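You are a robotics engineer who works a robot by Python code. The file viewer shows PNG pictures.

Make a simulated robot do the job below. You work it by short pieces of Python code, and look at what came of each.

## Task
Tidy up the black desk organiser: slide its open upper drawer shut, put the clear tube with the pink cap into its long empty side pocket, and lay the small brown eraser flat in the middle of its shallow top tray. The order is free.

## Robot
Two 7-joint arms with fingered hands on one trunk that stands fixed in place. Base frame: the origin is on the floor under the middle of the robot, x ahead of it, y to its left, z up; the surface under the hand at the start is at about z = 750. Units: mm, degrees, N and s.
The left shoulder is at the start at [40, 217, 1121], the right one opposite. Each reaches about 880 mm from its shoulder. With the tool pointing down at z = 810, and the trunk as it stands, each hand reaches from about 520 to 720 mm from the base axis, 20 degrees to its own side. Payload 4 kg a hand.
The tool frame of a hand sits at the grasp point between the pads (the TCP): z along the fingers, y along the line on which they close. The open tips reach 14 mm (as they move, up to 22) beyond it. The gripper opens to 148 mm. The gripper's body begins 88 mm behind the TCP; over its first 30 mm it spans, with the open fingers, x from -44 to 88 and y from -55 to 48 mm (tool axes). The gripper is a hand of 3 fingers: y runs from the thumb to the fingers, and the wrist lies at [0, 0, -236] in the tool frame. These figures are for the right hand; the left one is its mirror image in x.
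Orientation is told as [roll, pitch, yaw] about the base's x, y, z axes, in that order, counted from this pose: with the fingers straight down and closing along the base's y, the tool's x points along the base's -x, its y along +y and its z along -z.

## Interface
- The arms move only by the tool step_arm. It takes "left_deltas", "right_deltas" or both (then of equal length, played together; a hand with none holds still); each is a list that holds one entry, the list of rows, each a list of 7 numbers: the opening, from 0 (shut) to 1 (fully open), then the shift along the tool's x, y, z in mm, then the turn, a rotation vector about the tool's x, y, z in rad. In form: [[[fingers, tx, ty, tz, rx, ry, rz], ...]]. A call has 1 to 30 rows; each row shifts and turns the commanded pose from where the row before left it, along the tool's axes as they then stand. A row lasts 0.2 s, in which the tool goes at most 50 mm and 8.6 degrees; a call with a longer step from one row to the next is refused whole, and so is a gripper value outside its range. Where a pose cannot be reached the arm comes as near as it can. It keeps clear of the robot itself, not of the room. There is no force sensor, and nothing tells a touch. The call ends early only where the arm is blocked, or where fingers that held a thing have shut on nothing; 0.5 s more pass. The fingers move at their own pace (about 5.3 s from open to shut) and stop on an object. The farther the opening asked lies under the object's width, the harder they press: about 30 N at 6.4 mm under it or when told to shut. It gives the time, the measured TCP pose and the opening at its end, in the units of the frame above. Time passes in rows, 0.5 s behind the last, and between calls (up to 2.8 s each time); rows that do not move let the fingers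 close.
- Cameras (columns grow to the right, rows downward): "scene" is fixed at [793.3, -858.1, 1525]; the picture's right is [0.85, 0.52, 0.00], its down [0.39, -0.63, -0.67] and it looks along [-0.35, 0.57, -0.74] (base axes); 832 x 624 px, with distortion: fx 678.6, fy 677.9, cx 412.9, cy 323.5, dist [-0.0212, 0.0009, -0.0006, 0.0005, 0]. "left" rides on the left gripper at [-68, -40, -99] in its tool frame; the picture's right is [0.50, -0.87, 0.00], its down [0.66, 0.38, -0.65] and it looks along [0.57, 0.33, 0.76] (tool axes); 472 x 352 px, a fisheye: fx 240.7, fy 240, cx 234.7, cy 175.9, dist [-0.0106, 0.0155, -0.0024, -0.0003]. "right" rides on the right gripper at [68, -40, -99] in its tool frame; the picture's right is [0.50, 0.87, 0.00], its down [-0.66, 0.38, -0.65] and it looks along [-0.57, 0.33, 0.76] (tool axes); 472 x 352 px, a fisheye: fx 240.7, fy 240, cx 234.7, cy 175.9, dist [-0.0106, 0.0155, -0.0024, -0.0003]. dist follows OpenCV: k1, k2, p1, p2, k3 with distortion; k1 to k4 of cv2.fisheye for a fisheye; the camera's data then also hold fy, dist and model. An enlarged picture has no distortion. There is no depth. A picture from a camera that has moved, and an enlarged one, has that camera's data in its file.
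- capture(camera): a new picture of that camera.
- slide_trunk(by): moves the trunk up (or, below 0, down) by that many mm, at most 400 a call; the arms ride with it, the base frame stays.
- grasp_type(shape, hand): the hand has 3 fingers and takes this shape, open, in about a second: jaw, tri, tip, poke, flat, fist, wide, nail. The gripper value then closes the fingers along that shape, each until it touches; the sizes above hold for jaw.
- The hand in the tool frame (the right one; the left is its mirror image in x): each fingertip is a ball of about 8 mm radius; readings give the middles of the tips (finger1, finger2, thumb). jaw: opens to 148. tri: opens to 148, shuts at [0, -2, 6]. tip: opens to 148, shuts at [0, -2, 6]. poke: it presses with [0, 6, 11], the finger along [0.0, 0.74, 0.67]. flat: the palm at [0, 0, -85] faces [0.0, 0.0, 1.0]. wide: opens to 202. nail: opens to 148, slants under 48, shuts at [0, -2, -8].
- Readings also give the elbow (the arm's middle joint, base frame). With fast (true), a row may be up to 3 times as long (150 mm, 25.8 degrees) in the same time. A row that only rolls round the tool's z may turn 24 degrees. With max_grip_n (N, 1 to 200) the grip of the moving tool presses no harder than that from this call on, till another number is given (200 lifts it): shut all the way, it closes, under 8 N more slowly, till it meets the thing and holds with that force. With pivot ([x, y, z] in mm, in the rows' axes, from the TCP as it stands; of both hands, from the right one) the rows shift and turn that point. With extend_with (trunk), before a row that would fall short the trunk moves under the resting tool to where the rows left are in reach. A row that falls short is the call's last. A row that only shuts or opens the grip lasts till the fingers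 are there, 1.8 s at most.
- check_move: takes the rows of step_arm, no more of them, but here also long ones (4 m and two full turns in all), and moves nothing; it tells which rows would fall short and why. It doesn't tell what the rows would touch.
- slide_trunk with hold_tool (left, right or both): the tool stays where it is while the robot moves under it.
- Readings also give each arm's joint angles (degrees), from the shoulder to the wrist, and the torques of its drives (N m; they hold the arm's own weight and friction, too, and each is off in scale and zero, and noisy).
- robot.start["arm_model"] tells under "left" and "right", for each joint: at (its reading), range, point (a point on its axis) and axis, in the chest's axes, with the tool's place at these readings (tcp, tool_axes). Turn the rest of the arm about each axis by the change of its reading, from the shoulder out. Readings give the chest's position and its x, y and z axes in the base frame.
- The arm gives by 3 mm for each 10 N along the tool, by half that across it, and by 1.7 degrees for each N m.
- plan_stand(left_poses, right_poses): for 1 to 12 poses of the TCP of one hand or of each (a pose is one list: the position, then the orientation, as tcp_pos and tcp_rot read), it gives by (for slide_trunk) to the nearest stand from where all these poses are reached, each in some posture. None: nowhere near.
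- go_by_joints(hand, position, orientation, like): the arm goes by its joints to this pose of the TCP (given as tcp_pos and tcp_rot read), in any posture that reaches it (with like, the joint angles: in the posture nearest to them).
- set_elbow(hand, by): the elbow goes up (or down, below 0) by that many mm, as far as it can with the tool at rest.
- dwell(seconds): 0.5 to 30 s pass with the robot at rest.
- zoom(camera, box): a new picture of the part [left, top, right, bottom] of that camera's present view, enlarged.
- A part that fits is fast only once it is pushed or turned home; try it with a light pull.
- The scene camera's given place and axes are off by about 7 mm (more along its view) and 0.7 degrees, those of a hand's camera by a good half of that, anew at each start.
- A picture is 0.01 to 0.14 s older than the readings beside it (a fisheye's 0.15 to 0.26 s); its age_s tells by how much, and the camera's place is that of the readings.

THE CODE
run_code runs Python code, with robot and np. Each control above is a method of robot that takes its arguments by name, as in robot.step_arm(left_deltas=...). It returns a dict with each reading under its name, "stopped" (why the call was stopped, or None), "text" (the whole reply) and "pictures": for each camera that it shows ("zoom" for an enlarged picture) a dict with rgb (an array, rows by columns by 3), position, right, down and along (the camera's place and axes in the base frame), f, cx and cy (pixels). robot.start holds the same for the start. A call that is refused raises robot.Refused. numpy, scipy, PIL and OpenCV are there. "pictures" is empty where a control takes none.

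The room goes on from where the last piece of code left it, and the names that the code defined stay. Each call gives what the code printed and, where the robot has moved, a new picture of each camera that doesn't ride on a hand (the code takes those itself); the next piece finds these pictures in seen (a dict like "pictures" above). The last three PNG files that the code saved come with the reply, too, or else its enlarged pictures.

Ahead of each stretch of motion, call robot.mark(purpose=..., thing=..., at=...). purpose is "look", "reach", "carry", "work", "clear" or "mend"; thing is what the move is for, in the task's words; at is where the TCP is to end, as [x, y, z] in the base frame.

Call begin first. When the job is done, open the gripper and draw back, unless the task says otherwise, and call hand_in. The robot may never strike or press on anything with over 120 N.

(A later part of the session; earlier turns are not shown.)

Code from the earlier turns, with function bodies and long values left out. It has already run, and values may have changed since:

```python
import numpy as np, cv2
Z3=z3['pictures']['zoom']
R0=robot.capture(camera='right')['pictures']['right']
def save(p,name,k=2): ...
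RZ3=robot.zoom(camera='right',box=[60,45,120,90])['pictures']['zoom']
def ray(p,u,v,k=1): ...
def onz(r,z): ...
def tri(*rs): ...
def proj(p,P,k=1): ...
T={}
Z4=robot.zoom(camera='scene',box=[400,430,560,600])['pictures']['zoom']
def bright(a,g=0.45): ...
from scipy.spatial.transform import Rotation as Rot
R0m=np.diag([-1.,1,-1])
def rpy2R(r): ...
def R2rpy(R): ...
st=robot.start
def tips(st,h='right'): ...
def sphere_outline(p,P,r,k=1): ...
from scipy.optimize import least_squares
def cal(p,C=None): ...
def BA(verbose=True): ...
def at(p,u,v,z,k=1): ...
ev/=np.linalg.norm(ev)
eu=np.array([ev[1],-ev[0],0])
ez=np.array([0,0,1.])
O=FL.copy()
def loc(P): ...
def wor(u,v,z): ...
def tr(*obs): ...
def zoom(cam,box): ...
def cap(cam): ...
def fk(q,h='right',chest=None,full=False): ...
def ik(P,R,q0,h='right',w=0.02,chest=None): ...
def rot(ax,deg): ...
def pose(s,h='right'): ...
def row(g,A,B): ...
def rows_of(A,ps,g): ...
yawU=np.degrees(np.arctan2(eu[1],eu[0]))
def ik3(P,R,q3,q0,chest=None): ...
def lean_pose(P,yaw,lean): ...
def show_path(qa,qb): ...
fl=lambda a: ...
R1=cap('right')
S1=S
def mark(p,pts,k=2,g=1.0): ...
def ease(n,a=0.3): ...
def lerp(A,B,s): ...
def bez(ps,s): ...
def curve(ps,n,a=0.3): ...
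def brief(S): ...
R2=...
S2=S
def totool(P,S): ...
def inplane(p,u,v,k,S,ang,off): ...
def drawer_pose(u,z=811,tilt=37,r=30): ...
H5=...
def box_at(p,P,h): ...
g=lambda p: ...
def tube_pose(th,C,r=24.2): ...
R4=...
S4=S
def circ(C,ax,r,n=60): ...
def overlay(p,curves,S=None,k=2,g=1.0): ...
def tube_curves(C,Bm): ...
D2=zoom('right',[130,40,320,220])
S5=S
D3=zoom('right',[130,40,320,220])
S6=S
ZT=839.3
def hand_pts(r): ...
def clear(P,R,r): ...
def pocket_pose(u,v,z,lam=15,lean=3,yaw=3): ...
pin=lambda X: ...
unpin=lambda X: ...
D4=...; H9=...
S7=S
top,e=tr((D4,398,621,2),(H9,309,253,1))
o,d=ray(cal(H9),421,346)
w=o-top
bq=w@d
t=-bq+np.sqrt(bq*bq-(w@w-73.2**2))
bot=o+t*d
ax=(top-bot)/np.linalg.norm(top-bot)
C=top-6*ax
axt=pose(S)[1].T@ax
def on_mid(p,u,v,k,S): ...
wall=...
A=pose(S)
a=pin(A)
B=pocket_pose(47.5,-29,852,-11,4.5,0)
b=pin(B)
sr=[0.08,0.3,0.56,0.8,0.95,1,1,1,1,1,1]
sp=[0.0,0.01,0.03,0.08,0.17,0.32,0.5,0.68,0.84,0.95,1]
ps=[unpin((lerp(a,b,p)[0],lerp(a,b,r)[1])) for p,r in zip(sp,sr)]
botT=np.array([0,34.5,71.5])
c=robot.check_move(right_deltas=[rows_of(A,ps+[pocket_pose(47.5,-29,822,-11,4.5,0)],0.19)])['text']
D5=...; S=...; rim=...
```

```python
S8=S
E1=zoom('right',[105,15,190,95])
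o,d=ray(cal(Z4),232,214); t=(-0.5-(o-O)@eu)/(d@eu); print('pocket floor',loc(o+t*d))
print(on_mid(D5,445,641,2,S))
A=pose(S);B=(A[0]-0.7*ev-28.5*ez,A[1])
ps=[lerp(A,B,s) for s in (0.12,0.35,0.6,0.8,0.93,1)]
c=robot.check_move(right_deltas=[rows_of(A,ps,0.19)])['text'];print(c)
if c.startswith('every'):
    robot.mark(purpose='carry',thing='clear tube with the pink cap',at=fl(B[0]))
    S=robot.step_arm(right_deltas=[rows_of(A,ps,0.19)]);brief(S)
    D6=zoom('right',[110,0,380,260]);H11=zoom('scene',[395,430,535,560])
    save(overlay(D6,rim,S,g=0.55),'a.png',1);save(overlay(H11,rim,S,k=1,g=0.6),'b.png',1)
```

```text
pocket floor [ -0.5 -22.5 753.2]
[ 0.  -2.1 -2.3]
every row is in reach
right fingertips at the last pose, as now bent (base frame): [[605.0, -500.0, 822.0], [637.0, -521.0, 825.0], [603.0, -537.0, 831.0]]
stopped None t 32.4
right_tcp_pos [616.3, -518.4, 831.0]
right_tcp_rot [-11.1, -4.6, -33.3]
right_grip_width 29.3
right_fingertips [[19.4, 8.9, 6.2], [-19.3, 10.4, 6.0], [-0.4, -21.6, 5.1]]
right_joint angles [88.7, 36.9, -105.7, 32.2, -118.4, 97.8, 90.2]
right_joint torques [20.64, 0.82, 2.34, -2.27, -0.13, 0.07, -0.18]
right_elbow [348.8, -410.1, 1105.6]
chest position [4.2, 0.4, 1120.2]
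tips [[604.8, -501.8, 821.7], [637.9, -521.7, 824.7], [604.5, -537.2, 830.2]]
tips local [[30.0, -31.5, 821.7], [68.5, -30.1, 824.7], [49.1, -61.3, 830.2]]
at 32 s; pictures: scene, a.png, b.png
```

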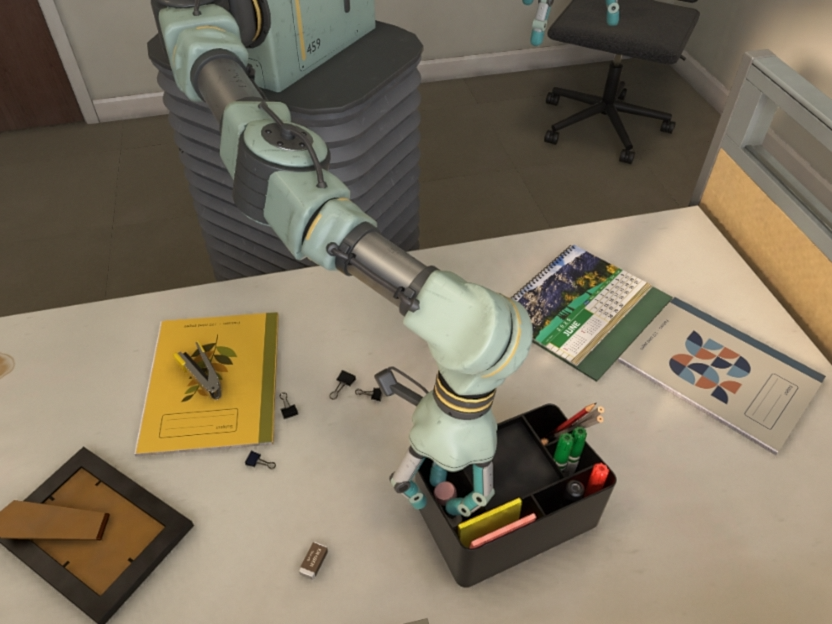

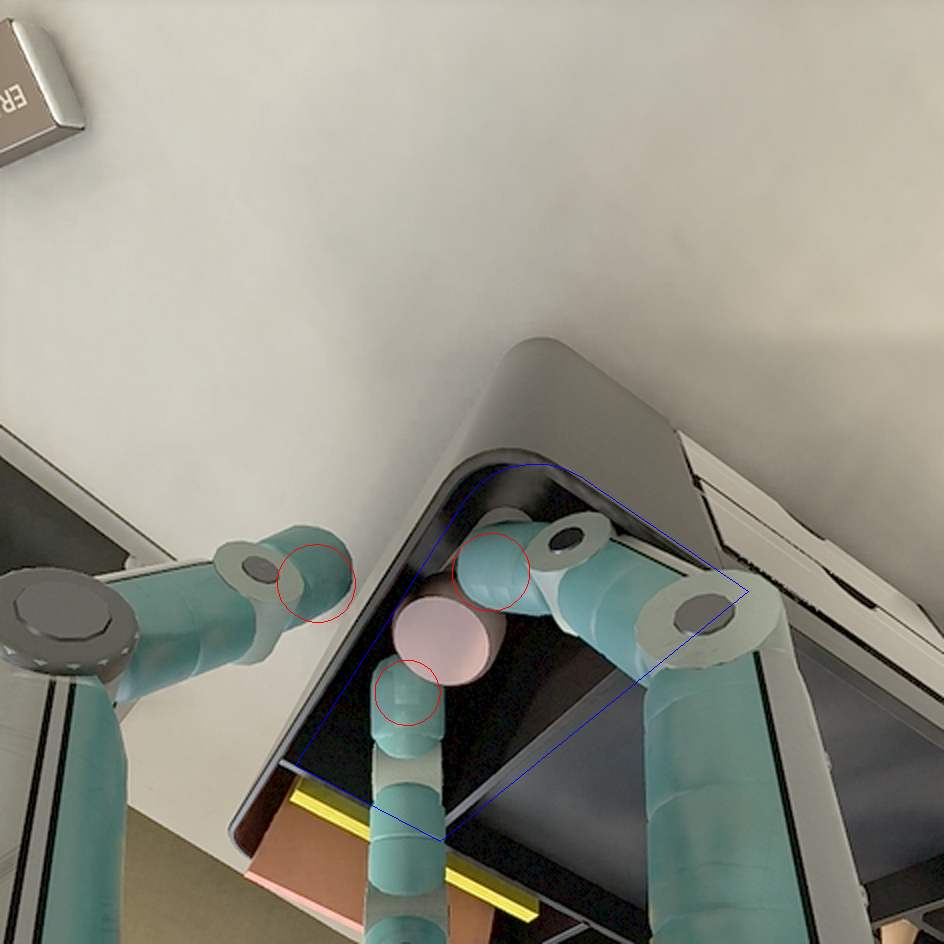

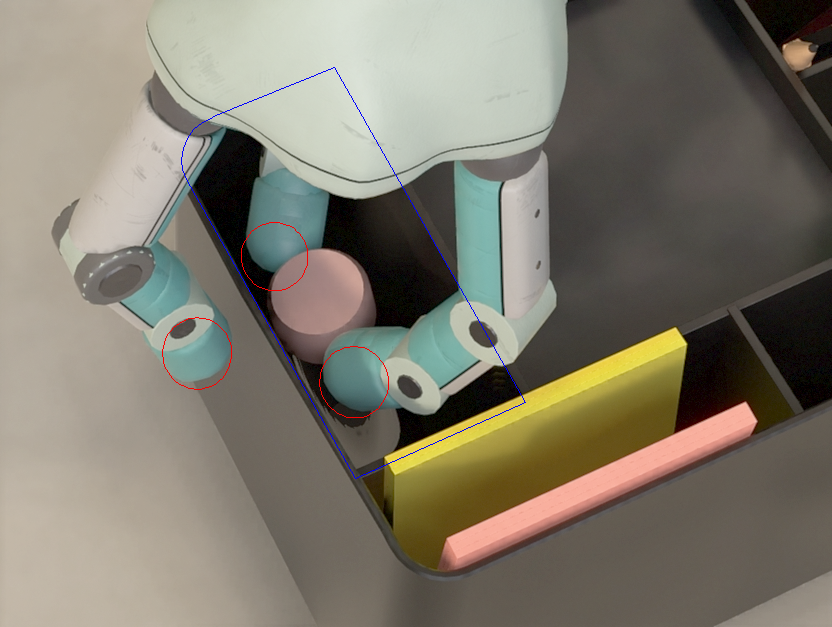

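```python
S9=S
H12=zoom('scene',[400,370,640,600]);save(np.hstack([bright(H5,0.7)[:,380:],bright(H12,0.7)[:,380:]]),'a.png',1)
print(cv2.phaseCorrelate(g(H5)[420:620,240:680],g(H12)[420:620,240:680]))
R6=cap('right');save(R6,'b.png')
```

```text
((0.006899576798389262, 0.018026152284875252), 0.9672289700826009)
at 32 s; pictures: a.png, b.png
```

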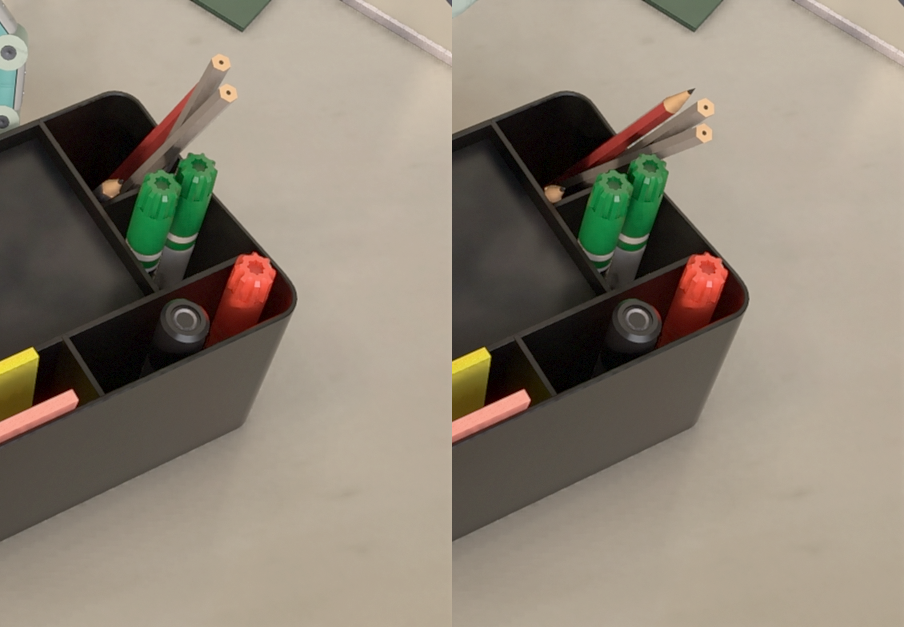

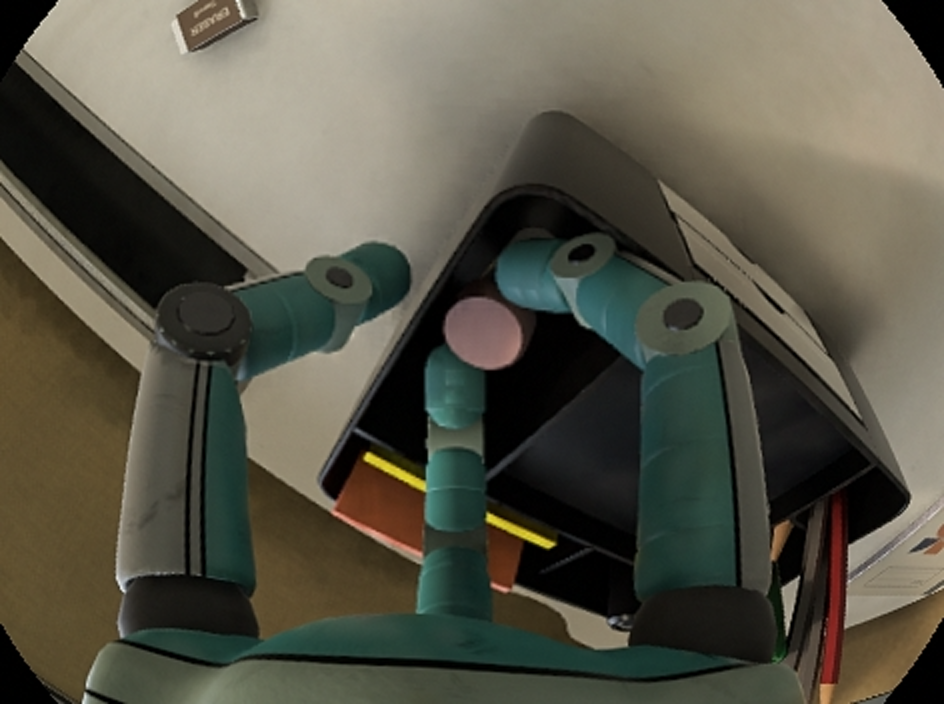

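```python
for n,uv in {'er1':(92,42),'er2':(128,133),'er3':(41,169)}.items(): print(n,at(D5,*uv,760,2),T[n])
e_w=(T['er2']-T['er1']+T['er3']-T['er4'])/2;e_l=(T['er1']-T['er4']+T['er2']-T['er3'])/2
print(np.linalg.norm(e_w),np.linalg.norm(e_l));e_l[2]=0;e_l/=np.linalg.norm(e_l)
sl=(T['er1']+T['er2']+T['er3']+T['er4'])/4
endA=(at(Z3,421,212,759)-sl)@e_l;endB=(at(RZ3,437,497,759,2)-sl)@e_l;print(endA,endB,(at(RZ3,666,555,750.5,2)-sl)@e_l,(at(Z3,330,420,750.5)-sl)@e_l)
ehead=np.degrees(np.arctan2(e_l[1],e_l[0]));print(sl,ehead)
f1dir=np.array([np.cos(np.pi/6),0.5,0]);RG=19.9
MID=-f1dir*RG/2+[0,0,6]
def er_pose(M,heading,lean):
    d=np.array([np.cos(np.radians(heading)),np.sin(np.radians(heading)),0])
    R=rot(np.cross(ez,d),lean)@rot(ez,heading-150)@R0m
    return np.array(M,float)-R@MID,R
M=sl+e_l*(endA-(1.5*RG-8));M[2]=759.5;print(M)
A=pose(S);B=er_pose(M+[0,0,30],ehead,2);print(B[1][:,2]*100,B[1]@f1dir*100)
up=[(A[0]+dz*ez+dv*ev,A[1]) for dz,dv in ((0.7,-0.4),(2.5,-0.7),(6,-0.7),(12,-0.5))]
a=up[-1]
ps=up+curve([a,(a[0]+[0,0,75],a[1]),(B[0]+[15,20,110],lerp(a,B,0.9)[1]),B],13,0.25)[1:]
print([ (np.round(loc(p[0])).tolist(),round(clear(*p,26).min(),1)) for p in ps])
gs=[0.24]*6+[0.27]*(len(ps)-6)
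Mt=wor(49,50,839.5)
print(robot.check_move(right_deltas=[rows_of(A,ps+[er_pose(M,ehead,2),er_pose(M+[10,20,120],ehead+10,3),er_pose(Mt+[0,0,45],yawU+180,6),er_pose(Mt,yawU+180,6)],0.24)])['text'])
```

```text
er1 [ 507.5 -617.3  760. ] [ 505.3 -614.1  760. ]
er2 [ 525.3 -614.3  760. ] [ 523.4 -610.9  760.1]
er3 [ 530.9 -645.9  760. ] [ 529.2 -642.7  759.8]
18.373210098146462 32.42593476814403
17.78554805695635 -21.345131480222776 18.341056874470517 -21.377083124301173
[ 517.3 -628.4  759.9] 100.3909995267052
[ 518.  -632.4  759.5]
[  0.6  -3.4 -99.9] [-18.   98.3  -3.5]
[([49.0, -39.0, 832.0], np.float64(0.1)), ([49.0, -40.0, 834.0], np.float64(1.1)), ([49.0, -40.0, 837.0], np.float64(2.4)), ([49.0, -40.0, 843.0], np.float64(5.1)), ([48.0, -42.0, 859.0], np.float64(9.5)), ([47.0, -49.0, 875.0], np.float64(18.3)), ([43.0, -67.0, 887.0], np.float64(30.6)), ([38.0, -88.0, 890.0], np.float64(41.3)), ([34.0, -109.0, 886.0], np.float64(51.8)), ([30.0, -128.0, 876.0], np.float64(60.7)), ([27.0, -145.0, 863.0], np.float64(67.7)), ([25.0, -159.0, 846.0], np.float64(75.1)), ([23.0, -170.0, 827.0], np.float64(80.1)), ([22.0, -177.0, 810.0], np.float64(82.8)), ([22.0, -180.0, 799.0], np.float64(85.1)), ([22.0, -181.0, 795.0], np.float64(86.0))]
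every row is in reach
right fingertips at the last pose, as now bent (base frame): [[637.0, -427.0, 836.0], [675.0, -428.0, 840.0], [654.0, -460.0, 841.0]]
at 32 s; pictures: scene
```

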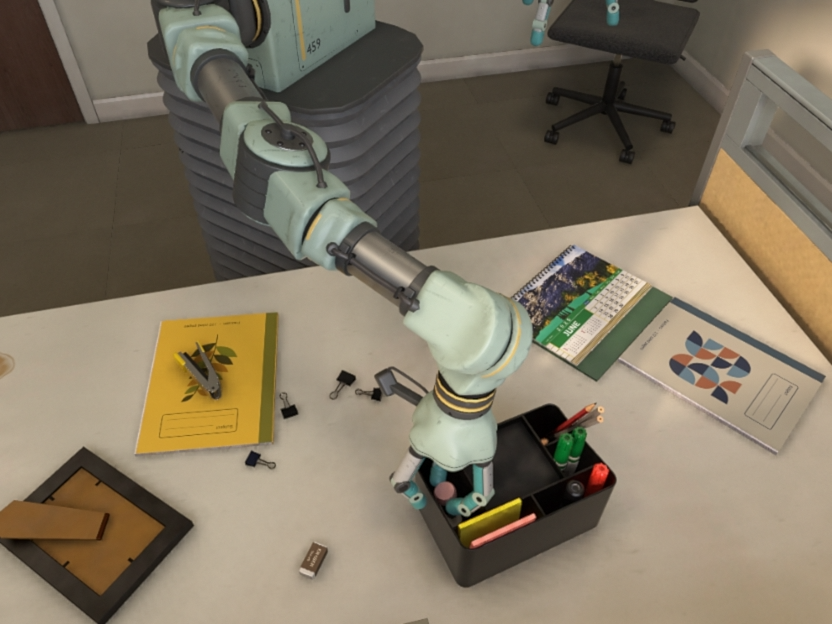

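```python
A=pose(S)
up=[(A[0]+dz*ez+dv*ev,A[1]) for dz,dv in ((0.7,-0.4),(2.5,-0.7),(6,-0.7),(14,-0.5),(28,-1),(42,-4),(50,-9))]
robot.mark(purpose='clear',thing='clear tube with the pink cap',at=fl(up[-1][0]))
S=robot.step_arm(right_deltas=[rows_of(A,up,[0.24]*5+[0.27]*2)]);brief(S)
D7=zoom('right',[110,0,380,260]);E2=zoom('right',[105,15,190,95]);S10=S
if S['stopped'] is None and S['right_grip_width']>37:
    A=pose(S);B=er_pose(M+[0,0,30],ehead,2)
    ps=curve([A,(B[0]+[22,26,100],lerp(A,B,0.85)[1]),B],10)
    print(min(clear(*p,28).min() for p in ps))
    robot.mark(purpose='reach',thing='small brown eraser',at=fl(er_pose(M,ehead,2)[0]))
    S=robot.step_arm(right_deltas=[rows_of(A,ps,0.27)]);brief(S);print(B[0])
    e_s=np.cross(e_l,ez)
    def er_curves(c,el,top=760):
        es=np.cross(el,ez);q=[c+el*a+es*b for a,b in ((16.2,9.2),(16.2,-9.2),(-16.2,-9.2),(-16.2,9.2),(16.2,9.2))]
        return [np.array([[p[0],p[1],z] for p in q]) for z in (top,top-10.3)]
    E3=zoom('right',[150,50,320,220]);H13=zoom('scene',[250,480,390,610]);H14=zoom('scene',[400,430,560,600])
    save(overlay(E3,er_curves(sl,e_l),S),'a.png',1);save(overlay(H13,er_curves(sl,e_l),S,k=1),'b.png',1);save(bright(H14,0.55),'c.png',1)
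```

```text
stopped None t 34.6
right_tcp_pos [610.6, -526.3, 880.9]
right_tcp_rot [-11.1, -4.6, -33.3]
right_grip_width 40.4
right_fingertips [[24.1, 14.1, 6.1], [-24.4, 14.1, 5.5], [-0.7, -28.3, 5.7]]
right_joint angles [94.7, 39.3, -108.1, 35.9, -119.8, 103.1, 88.1]
right_joint torques [21.47, -0.45, 2.25, -2.37, -0.33, 0.02, -0.12]
right_elbow [338.8, -426.0, 1136.2]
chest position [4.2, 0.2, 1120.2]
tips [[598.1, -502.9, 870.3], [638.5, -529.3, 874.8], [595.3, -550.8, 880.8]]
tips local [[24.9, -36.1, 870.3], [73.2, -36.1, 874.8], [48.9, -77.7, 880.8]]
23.951415081955144
stopped None t 37.0
right_tcp_pos [516.5, -620.8, 796.0]
right_tcp_rot [-1.2, -1.8, -49.4]
right_grip_width 40.4
right_fingertips [[24.1, 14.1, 6.1], [-24.4, 14.1, 5.5], [-0.7, -28.3, 5.7]]
right_joint angles [83.7, 58.4, -99.2, 44.2, -110.9, 91.3, 98.1]
right_joint torques [16.34, 2.44, 3.69, -1.15, -0.01, -0.07, -0.13]
right_elbow [252.4, -513.5, 1090.4]
chest position [3.6, -0.4, 1120.2]
tips [[511.6, -593.6, 788.9], [543.1, -630.4, 791.0], [495.5, -639.9, 790.9]]
tips local [[2.2, -159.3, 788.9], [48.7, -172.8, 791.0], [14.2, -206.9, 790.9]]
[ 516.2 -622.4  795.1]
at 37 s; pictures: scene, a.png, b.png, c.png
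```

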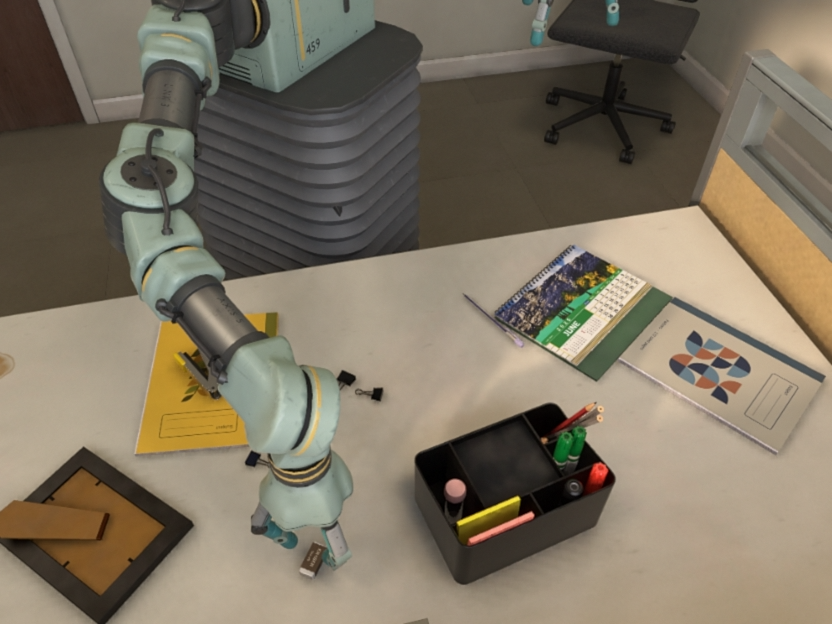

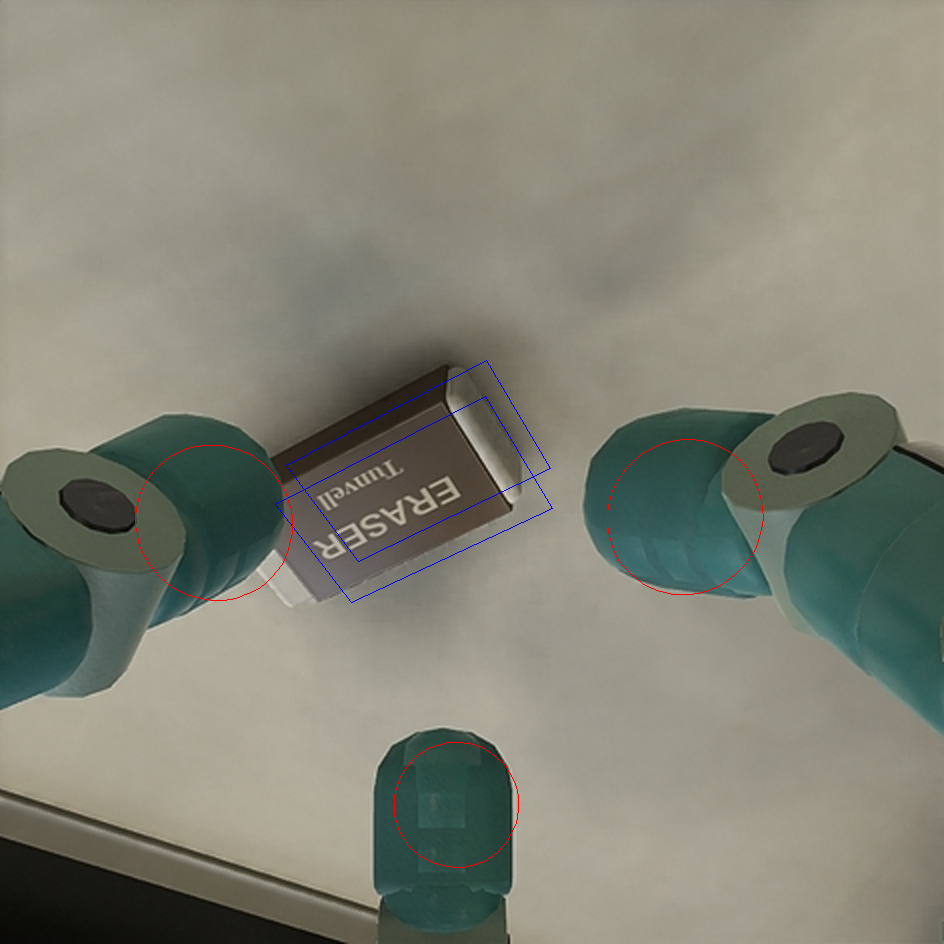

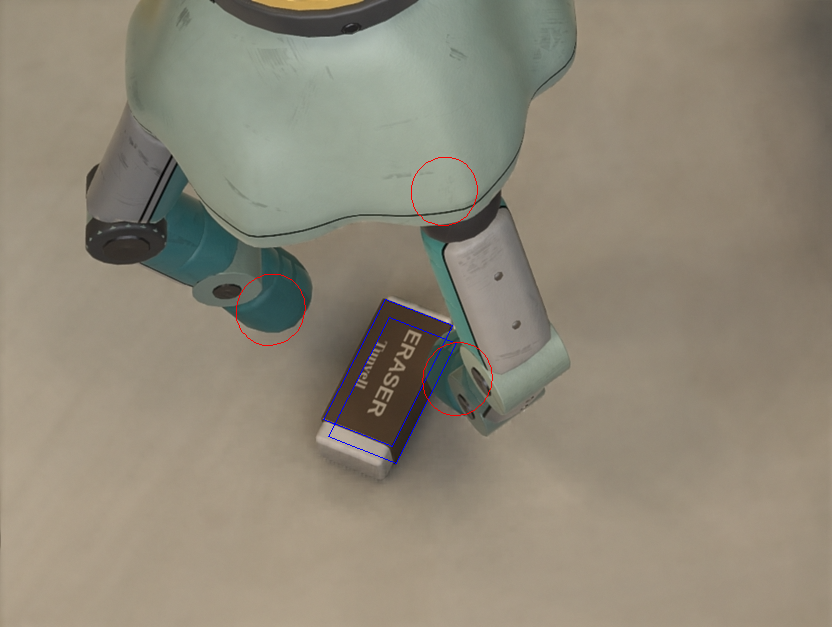

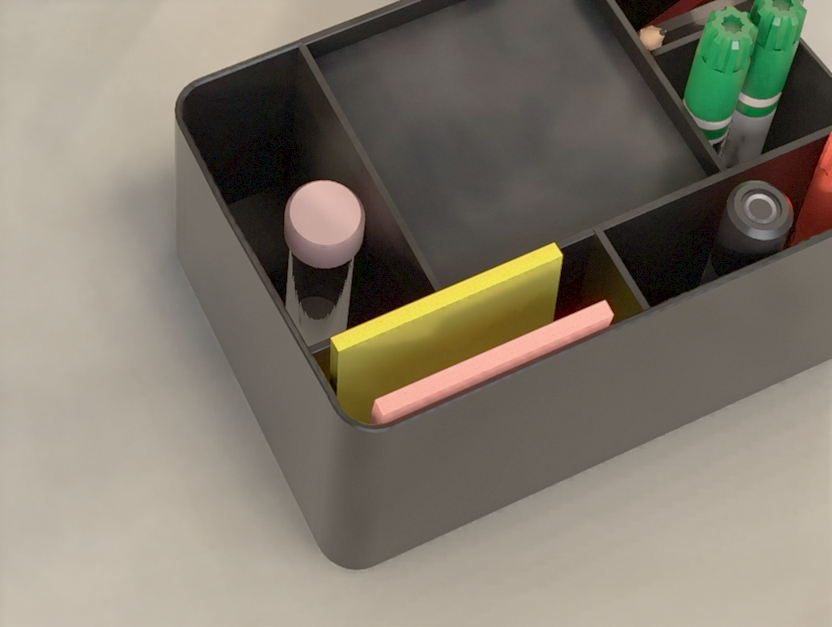

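```python
S11=S
for nm,(dh,ds) in {'raw':((0,0),(0,0)),'corr':((11,10),(-3,12))}.items():
    out=[]
    for n,h,s_ in (('er1',(446,402),(384,299)),('er2',(513,509),(453,325)),('er3',(318,602),(391,445))):
        P,e=tr((E3,h[0]+dh[0],h[1]+dh[1],2),(H13,s_[0]+ds[0],s_[1]+ds[1],1));print(nm,n,P,e,P-T[n]);out.append(P-T[n])
    print(np.mean(out,0))
P,e=tr((E3,203,505,2),(H13,275,297,1));print('thumb',P,e,tips(S)[2],tips(S)[2]-P)
for p,s_ in ((R0,st),(R1,S1),(R2,S2),(R4,S4),(D2,S5),(D3,S6),(D4,S7),(D5,S8),(D6,S9),(E3,S11)):
    print(totool(p['position'],s_),pose(s_)[1].T@p['along']*100)
```

```text
raw er1 [ 504.9 -616.7  762. ] [2.2 2.2] [-0.4 -2.7  2. ]
raw er2 [ 522.9 -613.4  760.9] [2.7 2.7] [-0.6 -2.5  0.9]
raw er3 [ 528.2 -644.8  761.5] [2.2 2.2] [-1.  -2.1  1.7]
[-0.7 -2.4  1.5]
corr er1 [ 506.4 -617.7  760.4] [0.5 0.5] [ 1.1 -3.6  0.4]
corr er2 [ 524.5 -614.2  759.8] [0.8 0.8] [ 1.  -3.4 -0.2]
corr er3 [ 530.  -645.8  760.5] [0.5 0.5] [ 0.8 -3.1  0.7]
[ 1.  -3.3  0.3]
thumb [ 493.8 -638.4  791.7] [1.6 1.6] [ 495.5 -639.9  790.9] [ 1.7 -1.5 -0.8]
[ 69.9 -39.1 -99. ] [-56.6  32.7  75.7]
[ 69.9 -39.5 -99.9] [-56.4  32.6  75.9]
[ 69.6 -39.  -99.8] [-56.7  32.7  75.6]
[ 70.2 -38.4 -98.8] [-56.6  32.9  75.6]
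[ 70.3 -38.6 -98. ] [-56.5  32.8  75.7]
[  70.5  -38.6 -100. ] [-56.8  32.5  75.6]
[ 69.9 -38.6 -98.9] [-56.4  32.7  75.8]
[ 70.8 -40.1 -98.7] [-56.8  32.5  75.6]
[ 71.  -39.5 -98.3] [-56.6  32.5  75.7]
[ 69.7 -40.8 -97.8] [-56.7  32.6  75.7]
at 37 s; pictures: none, as the robot has not moved
```

```python
M2=M+[1,-3.0,0];M2[2]=760.0
A=pose(S);B=er_pose(M2,ehead,1.7)
ps=[(lerp(A,B,min(1,s*1.5))[0]*[1,1,0]+lerp(A,B,s)[0]*[0,0,1],lerp(A,B,s)[1]) for s in (0.15,0.45,0.73,0.92,1)]
rr=rows_of(A,ps,0.27)+[[0.125,0,0,0,0,0,0],[0.125,0,0,0,0,0,0]]
c=robot.check_move(right_deltas=[rr])['text'];print(c)
if c.startswith('every'):
    robot.mark(purpose='reach',thing='small brown eraser',at=fl(B[0]))
    S=robot.step_arm(right_deltas=[rr],max_grip_n=9);brief(S);print(B[0])
    E4=zoom('right',[150,70,310,220]);H15=zoom('scene',[260,500,380,610])
    save(E4,'a.png');save(H15,'b.png',1)
```

```text
every row is in reach
right fingertips at the last pose, as now bent (base frame): [[512.0, -599.0, 759.0], [543.0, -636.0, 760.0], [495.0, -644.0, 760.0]]
stopped None t 39.8
right_tcp_pos [516.3, -627.3, 766.0]
right_tcp_rot [-0.8, -1.5, -49.5]
right_grip_width 24.3
right_fingertips [[13.6, 7.4, 4.2], [-13.7, 8.8, 4.2], [-0.3, -19.1, 4.8]]
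right_joint angles [79.0, 55.9, -97.3, 37.7, -107.9, 87.9, 95.3]
right_joint torques [16.75, 3.4, 2.72, -1.68, -0.15, -0.02, -0.14]
right_elbow [265.1, -501.0, 1074.0]
chest position [3.6, -0.2, 1120.2]
tips [[513.1, -612.3, 761.3], [531.9, -632.1, 762.0], [502.0, -640.1, 761.5]]
tips local [[13.8, -174.1, 761.3], [40.4, -180.4, 762.0], [19.7, -203.5, 761.5]]
[ 517.2 -625.5  765.7]
at 40 s; pictures: scene, a.png, b.png
```

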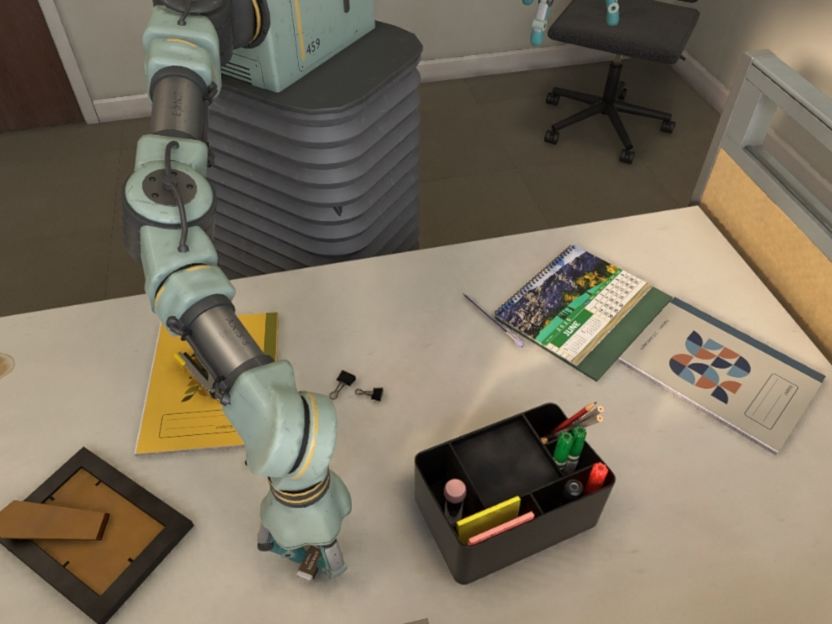

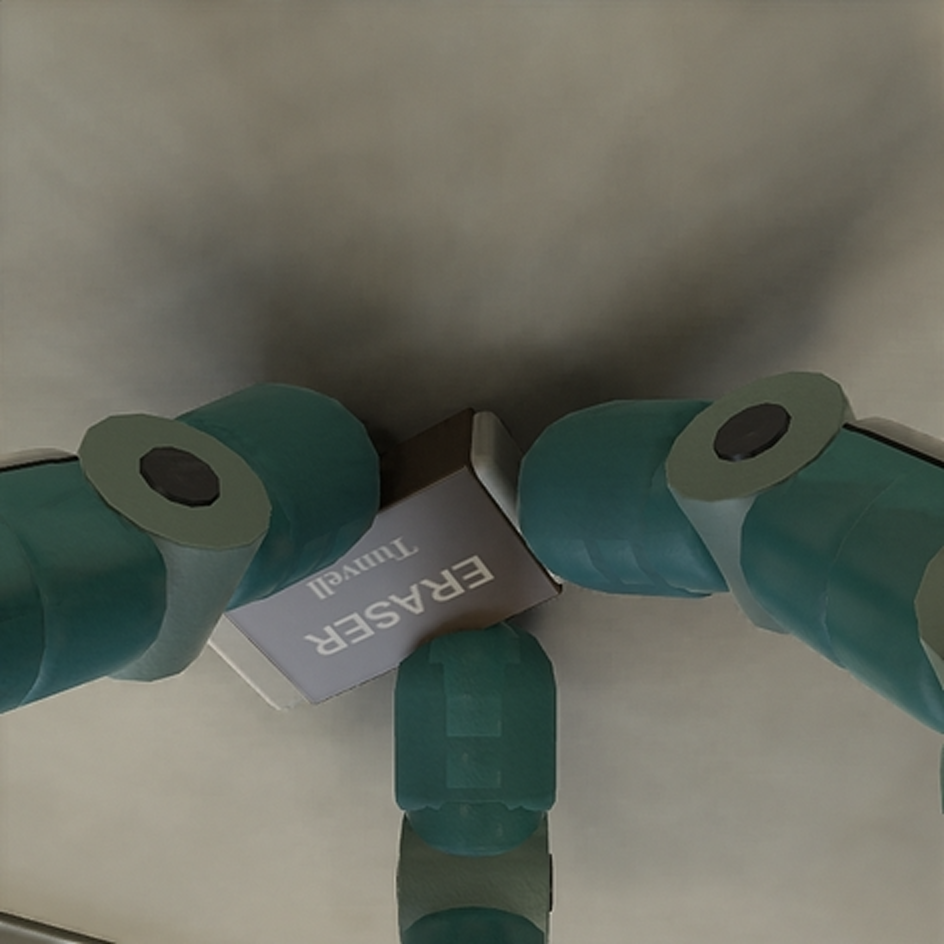

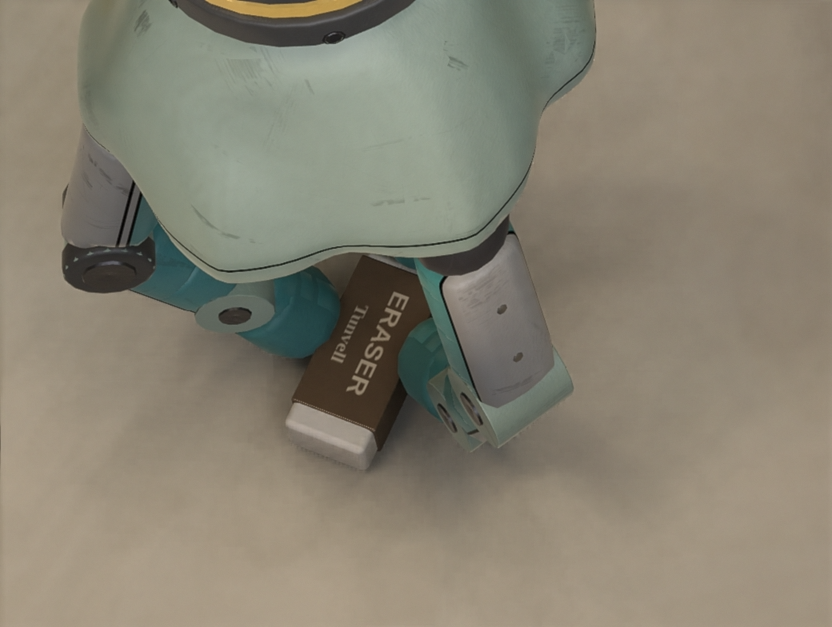

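```python
S12=S
CT=dict(position=np.array([70.1,-39.3,-98.9]),right=np.array([0.5,0.866,0]),along=np.array([-0.566,0.327,0.757]));CT['down']=np.cross(CT['along'],CT['right'])
def toolcam(p):
    q=dict(p);q.update(CT);return cal(q)
# eraser frame: x along its length (to finger1), y to the thumb's side, z up; origin in the middle of the sleeve's top
EP={'er1':[16.2,9.2,0],'er2':[16.2,-9.2,0],'er3':[-16.2,-9.2,0],'er4':[-16.2,9.2,0],'er1b':[16.2,9.2,-10.5]}
def fit_er(p,obs,k=2):
    q=toolcam(p);Rn=np.stack([f1dir,np.cross([0,0,-1.],f1dir),[0,0,-1.]],1)
    X=np.array([EP[n] for n in obs]);uv=np.array(list(obs.values()),float)
    f=lambda x:(proj(q,x[:3]+X@(Rn@Rot.from_rotvec(x[3:]).as_matrix()).T,k)-uv).ravel()
    s=least_squares(f,[-9,-5,6,0,0,0]);print('res',s.fun,'pos',s.x[:3],'rot',np.degrees(s.x[3:]))
    return s.x[:3],Rn@Rot.from_rotvec(s.x[3:]).as_matrix()
Pe,Re=fit_er(E4,{'er1':(470,463),'er2':(562,593),'er3':(312,704),'er4':(226,612),'er1b':(473,408)})
for t_ in S['right_fingertips']: print(Re.T@(np.array(t_)-Pe))
Pt,Rt=pose(S);print(Pt+Rt@Pe,(Rt@Re)[:,2]*57.3)
print(tr((E4,312,704,2),(H15,374,432,1)),tr((E4,226,612,2),(H15,292,401,1)),tr((E4,470,463,2),(H15,363,254,1)))
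for n,uv in {'FL':(302,46),'BL':(436,288),'BR':(722,174),'divT':(596,228)}.items(): print(n,loc(at(H14,*uv,ZT)))
H16=zoom('scene',[430,395,590,525]);save(bright(H16,0.6),'a.png',1)
```

```text
res [ 3.8  3.7  0.2 -5.1  7.3  3.7 -8.  -7.2 -3.   4.7] pos [-10.7  -3.6   9.4] rot [2.1 2.1 0.7]
[26.4  2.5  6.1]
[  3.3 -12.1   5.8]
[ 1.3 18.7  4. ]
[ 520.5 -638.1  756.9] [ 1.3  4.1 57.1]
(array([ 528.9, -649.1,  761.8]), array([1.9, 1.9])) (array([ 512.1, -652.1,  763.3]), array([0.6, 0.6])) (array([ 504.5, -620.9,  762.6]), array([2., 2.]))
FL [ -2.7   2.  839.3]
BL [ 89.6  -0.4 839.3]
BR [ 93.6  98.3 839.3]
divT [ 92.9  53.3 839.3]
at 40 s; pictures: a.png
```

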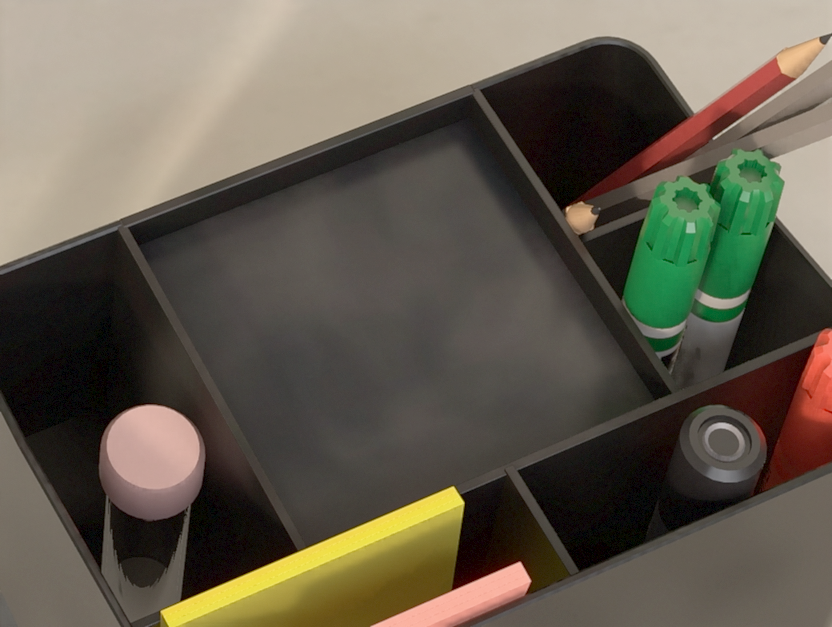

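```python
cFL,cFR,cBR=[at(H16,*uv,ZT) for uv in ((122,223),(476,88),(677,396))]
TC=(cFL+cBR)/2;print(loc(cFL),loc(cFR),loc(cBR),TC,loc(TC))
o,d=ray(cal(H16),310,178); uw=(loc(cFL)[0]+loc(cFR)[0])/2+1; t=(uw-(o-O)@eu)/(d@eu); ZF=(o+t*d)[2];print('tray floor',ZF)
EB=np.array([-9.2,-6.4,15.5])
def tray_pose(z,heading=103,lean=5.0):
    d=np.array([41,-214,0])-TC*[1,1,0];d/=np.linalg.norm(d)
    R=rot(np.cross(ez,d),lean)@rot(ez,heading-150)@R0m
    return np.array([TC[0],TC[1],z])-R@EB,R
A=pose(S);B=tray_pose(ZF+20)
up=[(A[0]+dz*ez,A[1]) for dz in (3,9,18)]
a=up[-1]
ps=up+curve([a,(a[0]+[0,0,120],lerp(a,B,0.3)[1]),(B[0]+[-55,-70,75],B[1]),B],16,0.25)[1:]
for p in ps: print(loc(p[0]+p[1]@EB))
rr=rows_of(A,ps,0.125)
c=robot.check_move(right_deltas=[rows_of(A,ps+[tray_pose(ZF-2)],0.125)])['text'];print(c)
hp=hand_pts(24);Pq,Rq=tray_pose(ZF);X=Pq+hp[:,:3]@Rq.T
for n in ('green1','green2','pencil1','pencil2','blackpen'): print(n,round((np.linalg.norm(X-(T[n]-3*eu),axis=1)-hp[:,3]).min(),1))
```

```text
[ -4.2   2.6 839.3] [ -1.8 102.3 839.3] [ 93.9  99.2 839.3] [ 662.4 -441.   839.3] [ 44.8  50.9 839.3]
tray floor 828.3652235576911
[  32.  -194.   753.8]
[  32.  -194.   759.8]
[  32.  -194.   768.8]
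[  32.1 -193.1  784.4]
[  32.2 -189.7  801.5]
[  32.6 -180.9  823.6]
[  33.2 -166.   844.8]
[  34.  -146.7  862. ]
[  34.9 -124.1  874.7]
[ 35.9 -99.6 883.1]
[ 37.1 -74.  887.3]
[ 38.4 -48.2 887.5]
[ 39.8 -22.5 884. ]
[ 41.3   2.3 876.7]
[ 42.7  23.8 866.9]
[ 43.8  38.6 857.7]
[ 44.5  47.4 851.2]
[ 44.8  50.9 848.4]
every row is in reach
right fingertips at the last pose, as now bent (base frame): [[657.0, -415.0, 837.0], [677.0, -433.0, 839.0], [647.0, -442.0, 836.0]]
green1 29.9
green2 48.1
pencil1 63.5
pencil2 57.7
blackpen 34.8
at 40 s; pictures: scene
```

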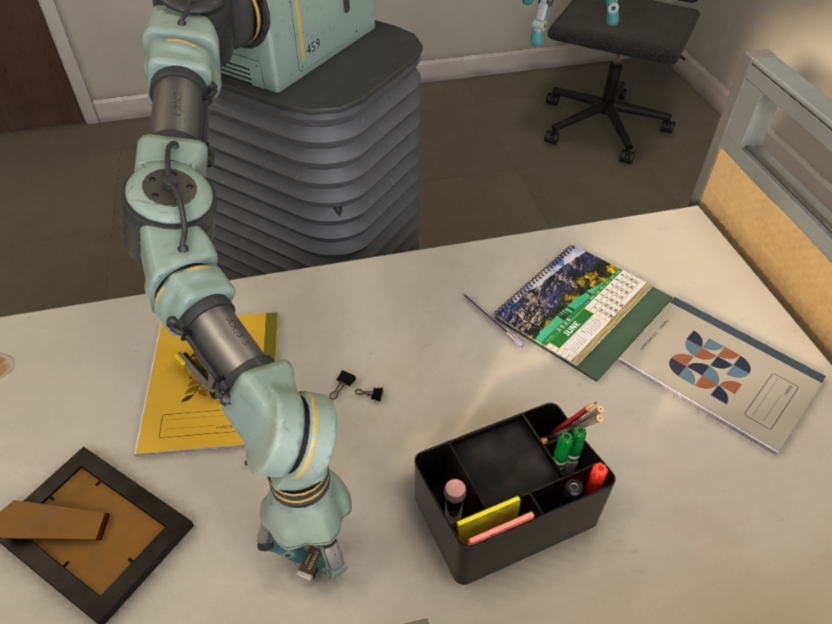

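```python
A=pose(S)
up=[(A[0]+dz*ez,A[1]) for dz in (3,9,17,25)]
robot.mark(purpose='carry',thing='small brown eraser',at=fl(tray_pose(ZF)[0]))
S=robot.step_arm(right_deltas=[rows_of(A,up,0.125)]);brief(S)
E5=zoom('right',[150,70,310,220]);H17=zoom('scene',[260,500,380,610])
save(E5,'a.png');save(H17,'b.png',1)
```

```text
stopped None t 41.1
right_tcp_pos [516.7, -626.0, 789.4]
right_tcp_rot [-0.8, -1.4, -49.6]
right_grip_width 23.9
right_fingertips [[12.5, 7.5, 2.9], [-14.4, 8.4, 3.4], [-0.1, -17.3, 5.7]]
right_joint angles [82.4, 57.3, -98.5, 40.5, -109.7, 90.8, 95.6]
right_joint torques [17.06, 1.72, 2.95, -2.26, -0.17, 0.16, -0.14]
right_elbow [259.0, -506.3, 1089.0]
chest position [3.7, -0.3, 1120.2]
tips [[514.3, -611.7, 786.1], [532.4, -631.6, 786.2], [503.6, -637.4, 783.9]]
tips local [[14.5, -173.0, 786.1], [40.5, -179.7, 786.2], [19.6, -200.4, 783.9]]
at 41 s; pictures: scene, a.png, b.png
```

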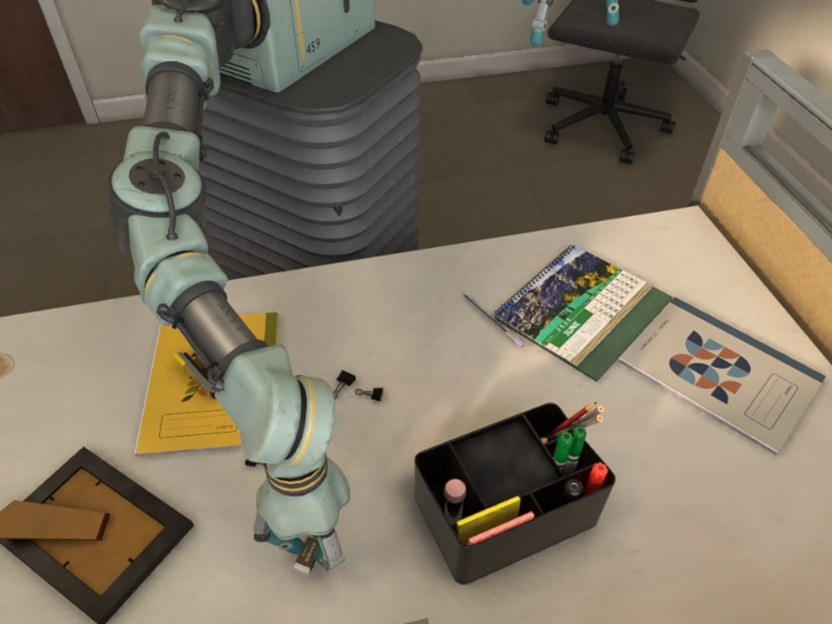

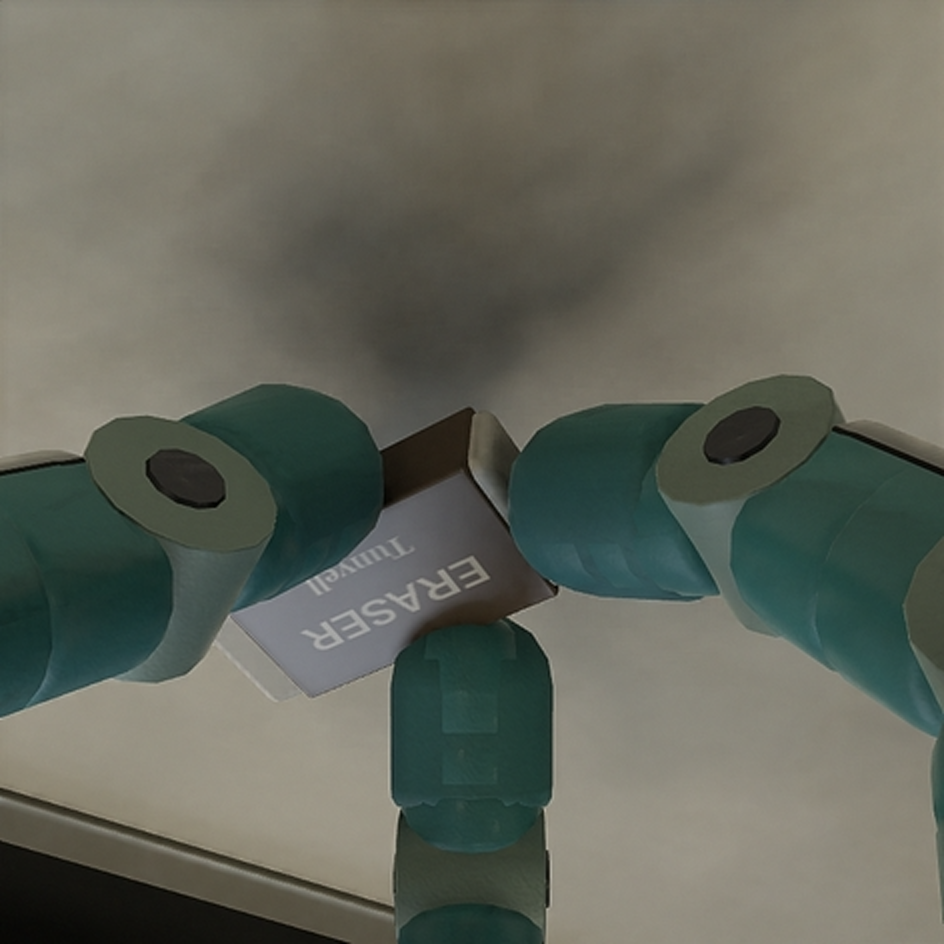

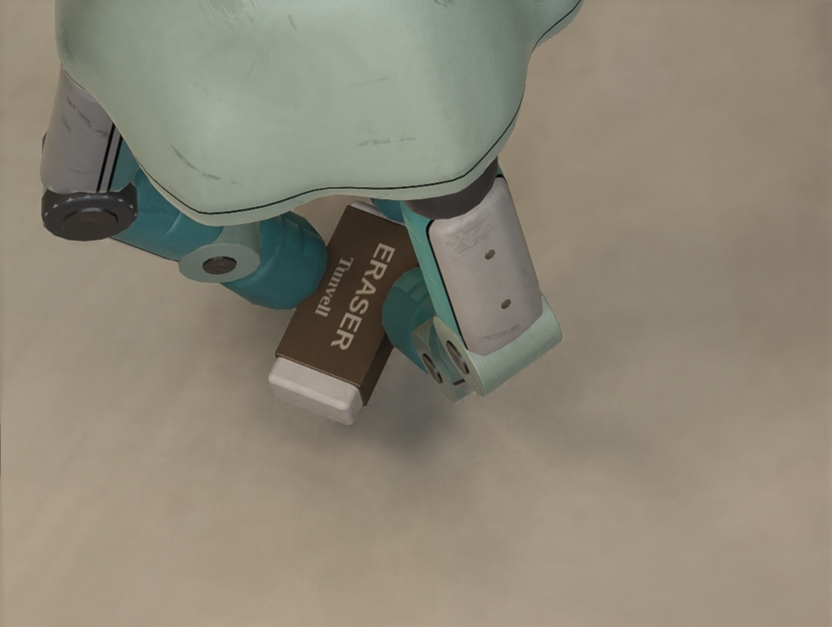

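```python
S13=S
E6=zoom('right',[150,70,310,220])
def shift(a,b,box):
    x0,y0,x1,y1=[v//2 for v in box];t=g(a)[y0:y1,x0:x1];m=12
    r=cv2.matchTemplate(g(b)[y0-m:y1+m,x0-m:x1+m],t,cv2.TM_CCOEFF_NORMED);r=cv2.resize(r,None,fx=8,fy=8,interpolation=cv2.INTER_CUBIC)
    _,mx,_,l=cv2.minMaxLoc(r);return np.round((np.array(l)+0.5)/8-0.5-m,2).tolist(),round(mx,2)
bx={'eraser':(300,555,500,625),'thumb':(120,430,240,530),'f1':(690,390,810,480),'f2':(390,760,560,860)}
for n,b in bx.items(): print(n,shift(E4,E5,b),shift(E5,E6,b))
for n,h,s_ in (('er3',(308,697),(359,388)),('er4',(230,615),(276,355)),('er1',(467,465),(347,206))):
    P,e=tr((E5,*h,2),(H17,*s_,1));print(n,P,e)
print('thumb',tr((E5,297,480,2),(H17,283,266,1)),'f2',tr((E5,472,692,2),(H17,424,312,1)))
print(robot.capture(camera='right')['text'])
```

```text
eraser ([-1.56, -0.69], 0.91) ([-0.06, 0.06], 1.0)
thumb ([3.06, 1.06], 0.98) ([-0.06, -0.06], 1.0)
f1 ([-5.19, 1.81], 0.88) ([0.06, -0.06], 1.0)
f2 ([-1.81, -1.81], 0.99) ([0.06, -0.06], 1.0)
er3 [ 529.2 -649.3  784.7] [1.3 1.3]
er4 [ 513.1 -652.   787.2] [0.4 0.4]
er1 [ 505.  -621.1  786.8] [1.1 1.1]
thumb (array([ 501.6, -637.5,  786.1]), array([0.9, 0.9])) f2 (array([ 531.9, -630.8,  787.3]), array([1., 1.]))
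taken
at 41 s; pictures: 124_zoom.png
```

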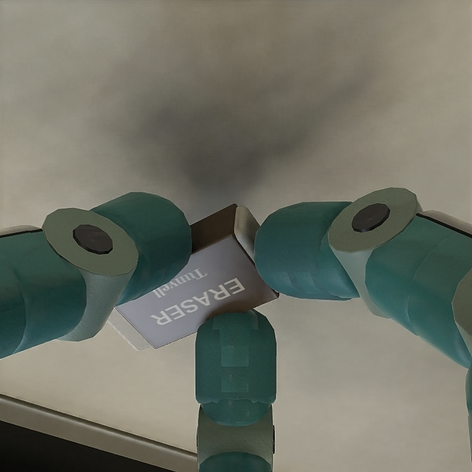

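```python
S=robot.dwell(seconds=1.0);brief(S)
E7=zoom('right',[150,70,310,220])
for n,b in bx.items(): print(n,shift(E5,E7,b))
```

```text
stopped None t 42.1
right_tcp_pos [517.0, -625.9, 789.5]
right_tcp_rot [-0.8, -1.4, -49.6]
right_grip_width 23.5
right_fingertips [[11.3, 7.2, 3.2], [-14.4, 8.4, 3.4], [-0.1, -17.3, 5.7]]
right_joint angles [82.4, 57.3, -98.5, 40.4, -109.7, 90.8, 95.5]
right_joint torques [16.32, 1.98, 3.08, -1.68, -0.03, 0.06, -0.11]
right_elbow [259.0, -506.3, 1089.0]
chest position [3.7, -0.3, 1120.2]
tips [[515.2, -612.7, 785.9], [532.7, -631.5, 786.3], [503.9, -637.3, 784.0]]
tips local [[15.7, -173.4, 785.9], [40.7, -179.5, 786.3], [19.8, -200.1, 784.0]]
eraser ([0.06, -0.19], 1.0)
thumb ([1.44, 0.06], 0.99)
f1 ([-1.06, -0.44], 0.99)
f2 ([0.06, 0.06], 1.0)
at 42 s; pictures: scene, 127_zoom.png
```

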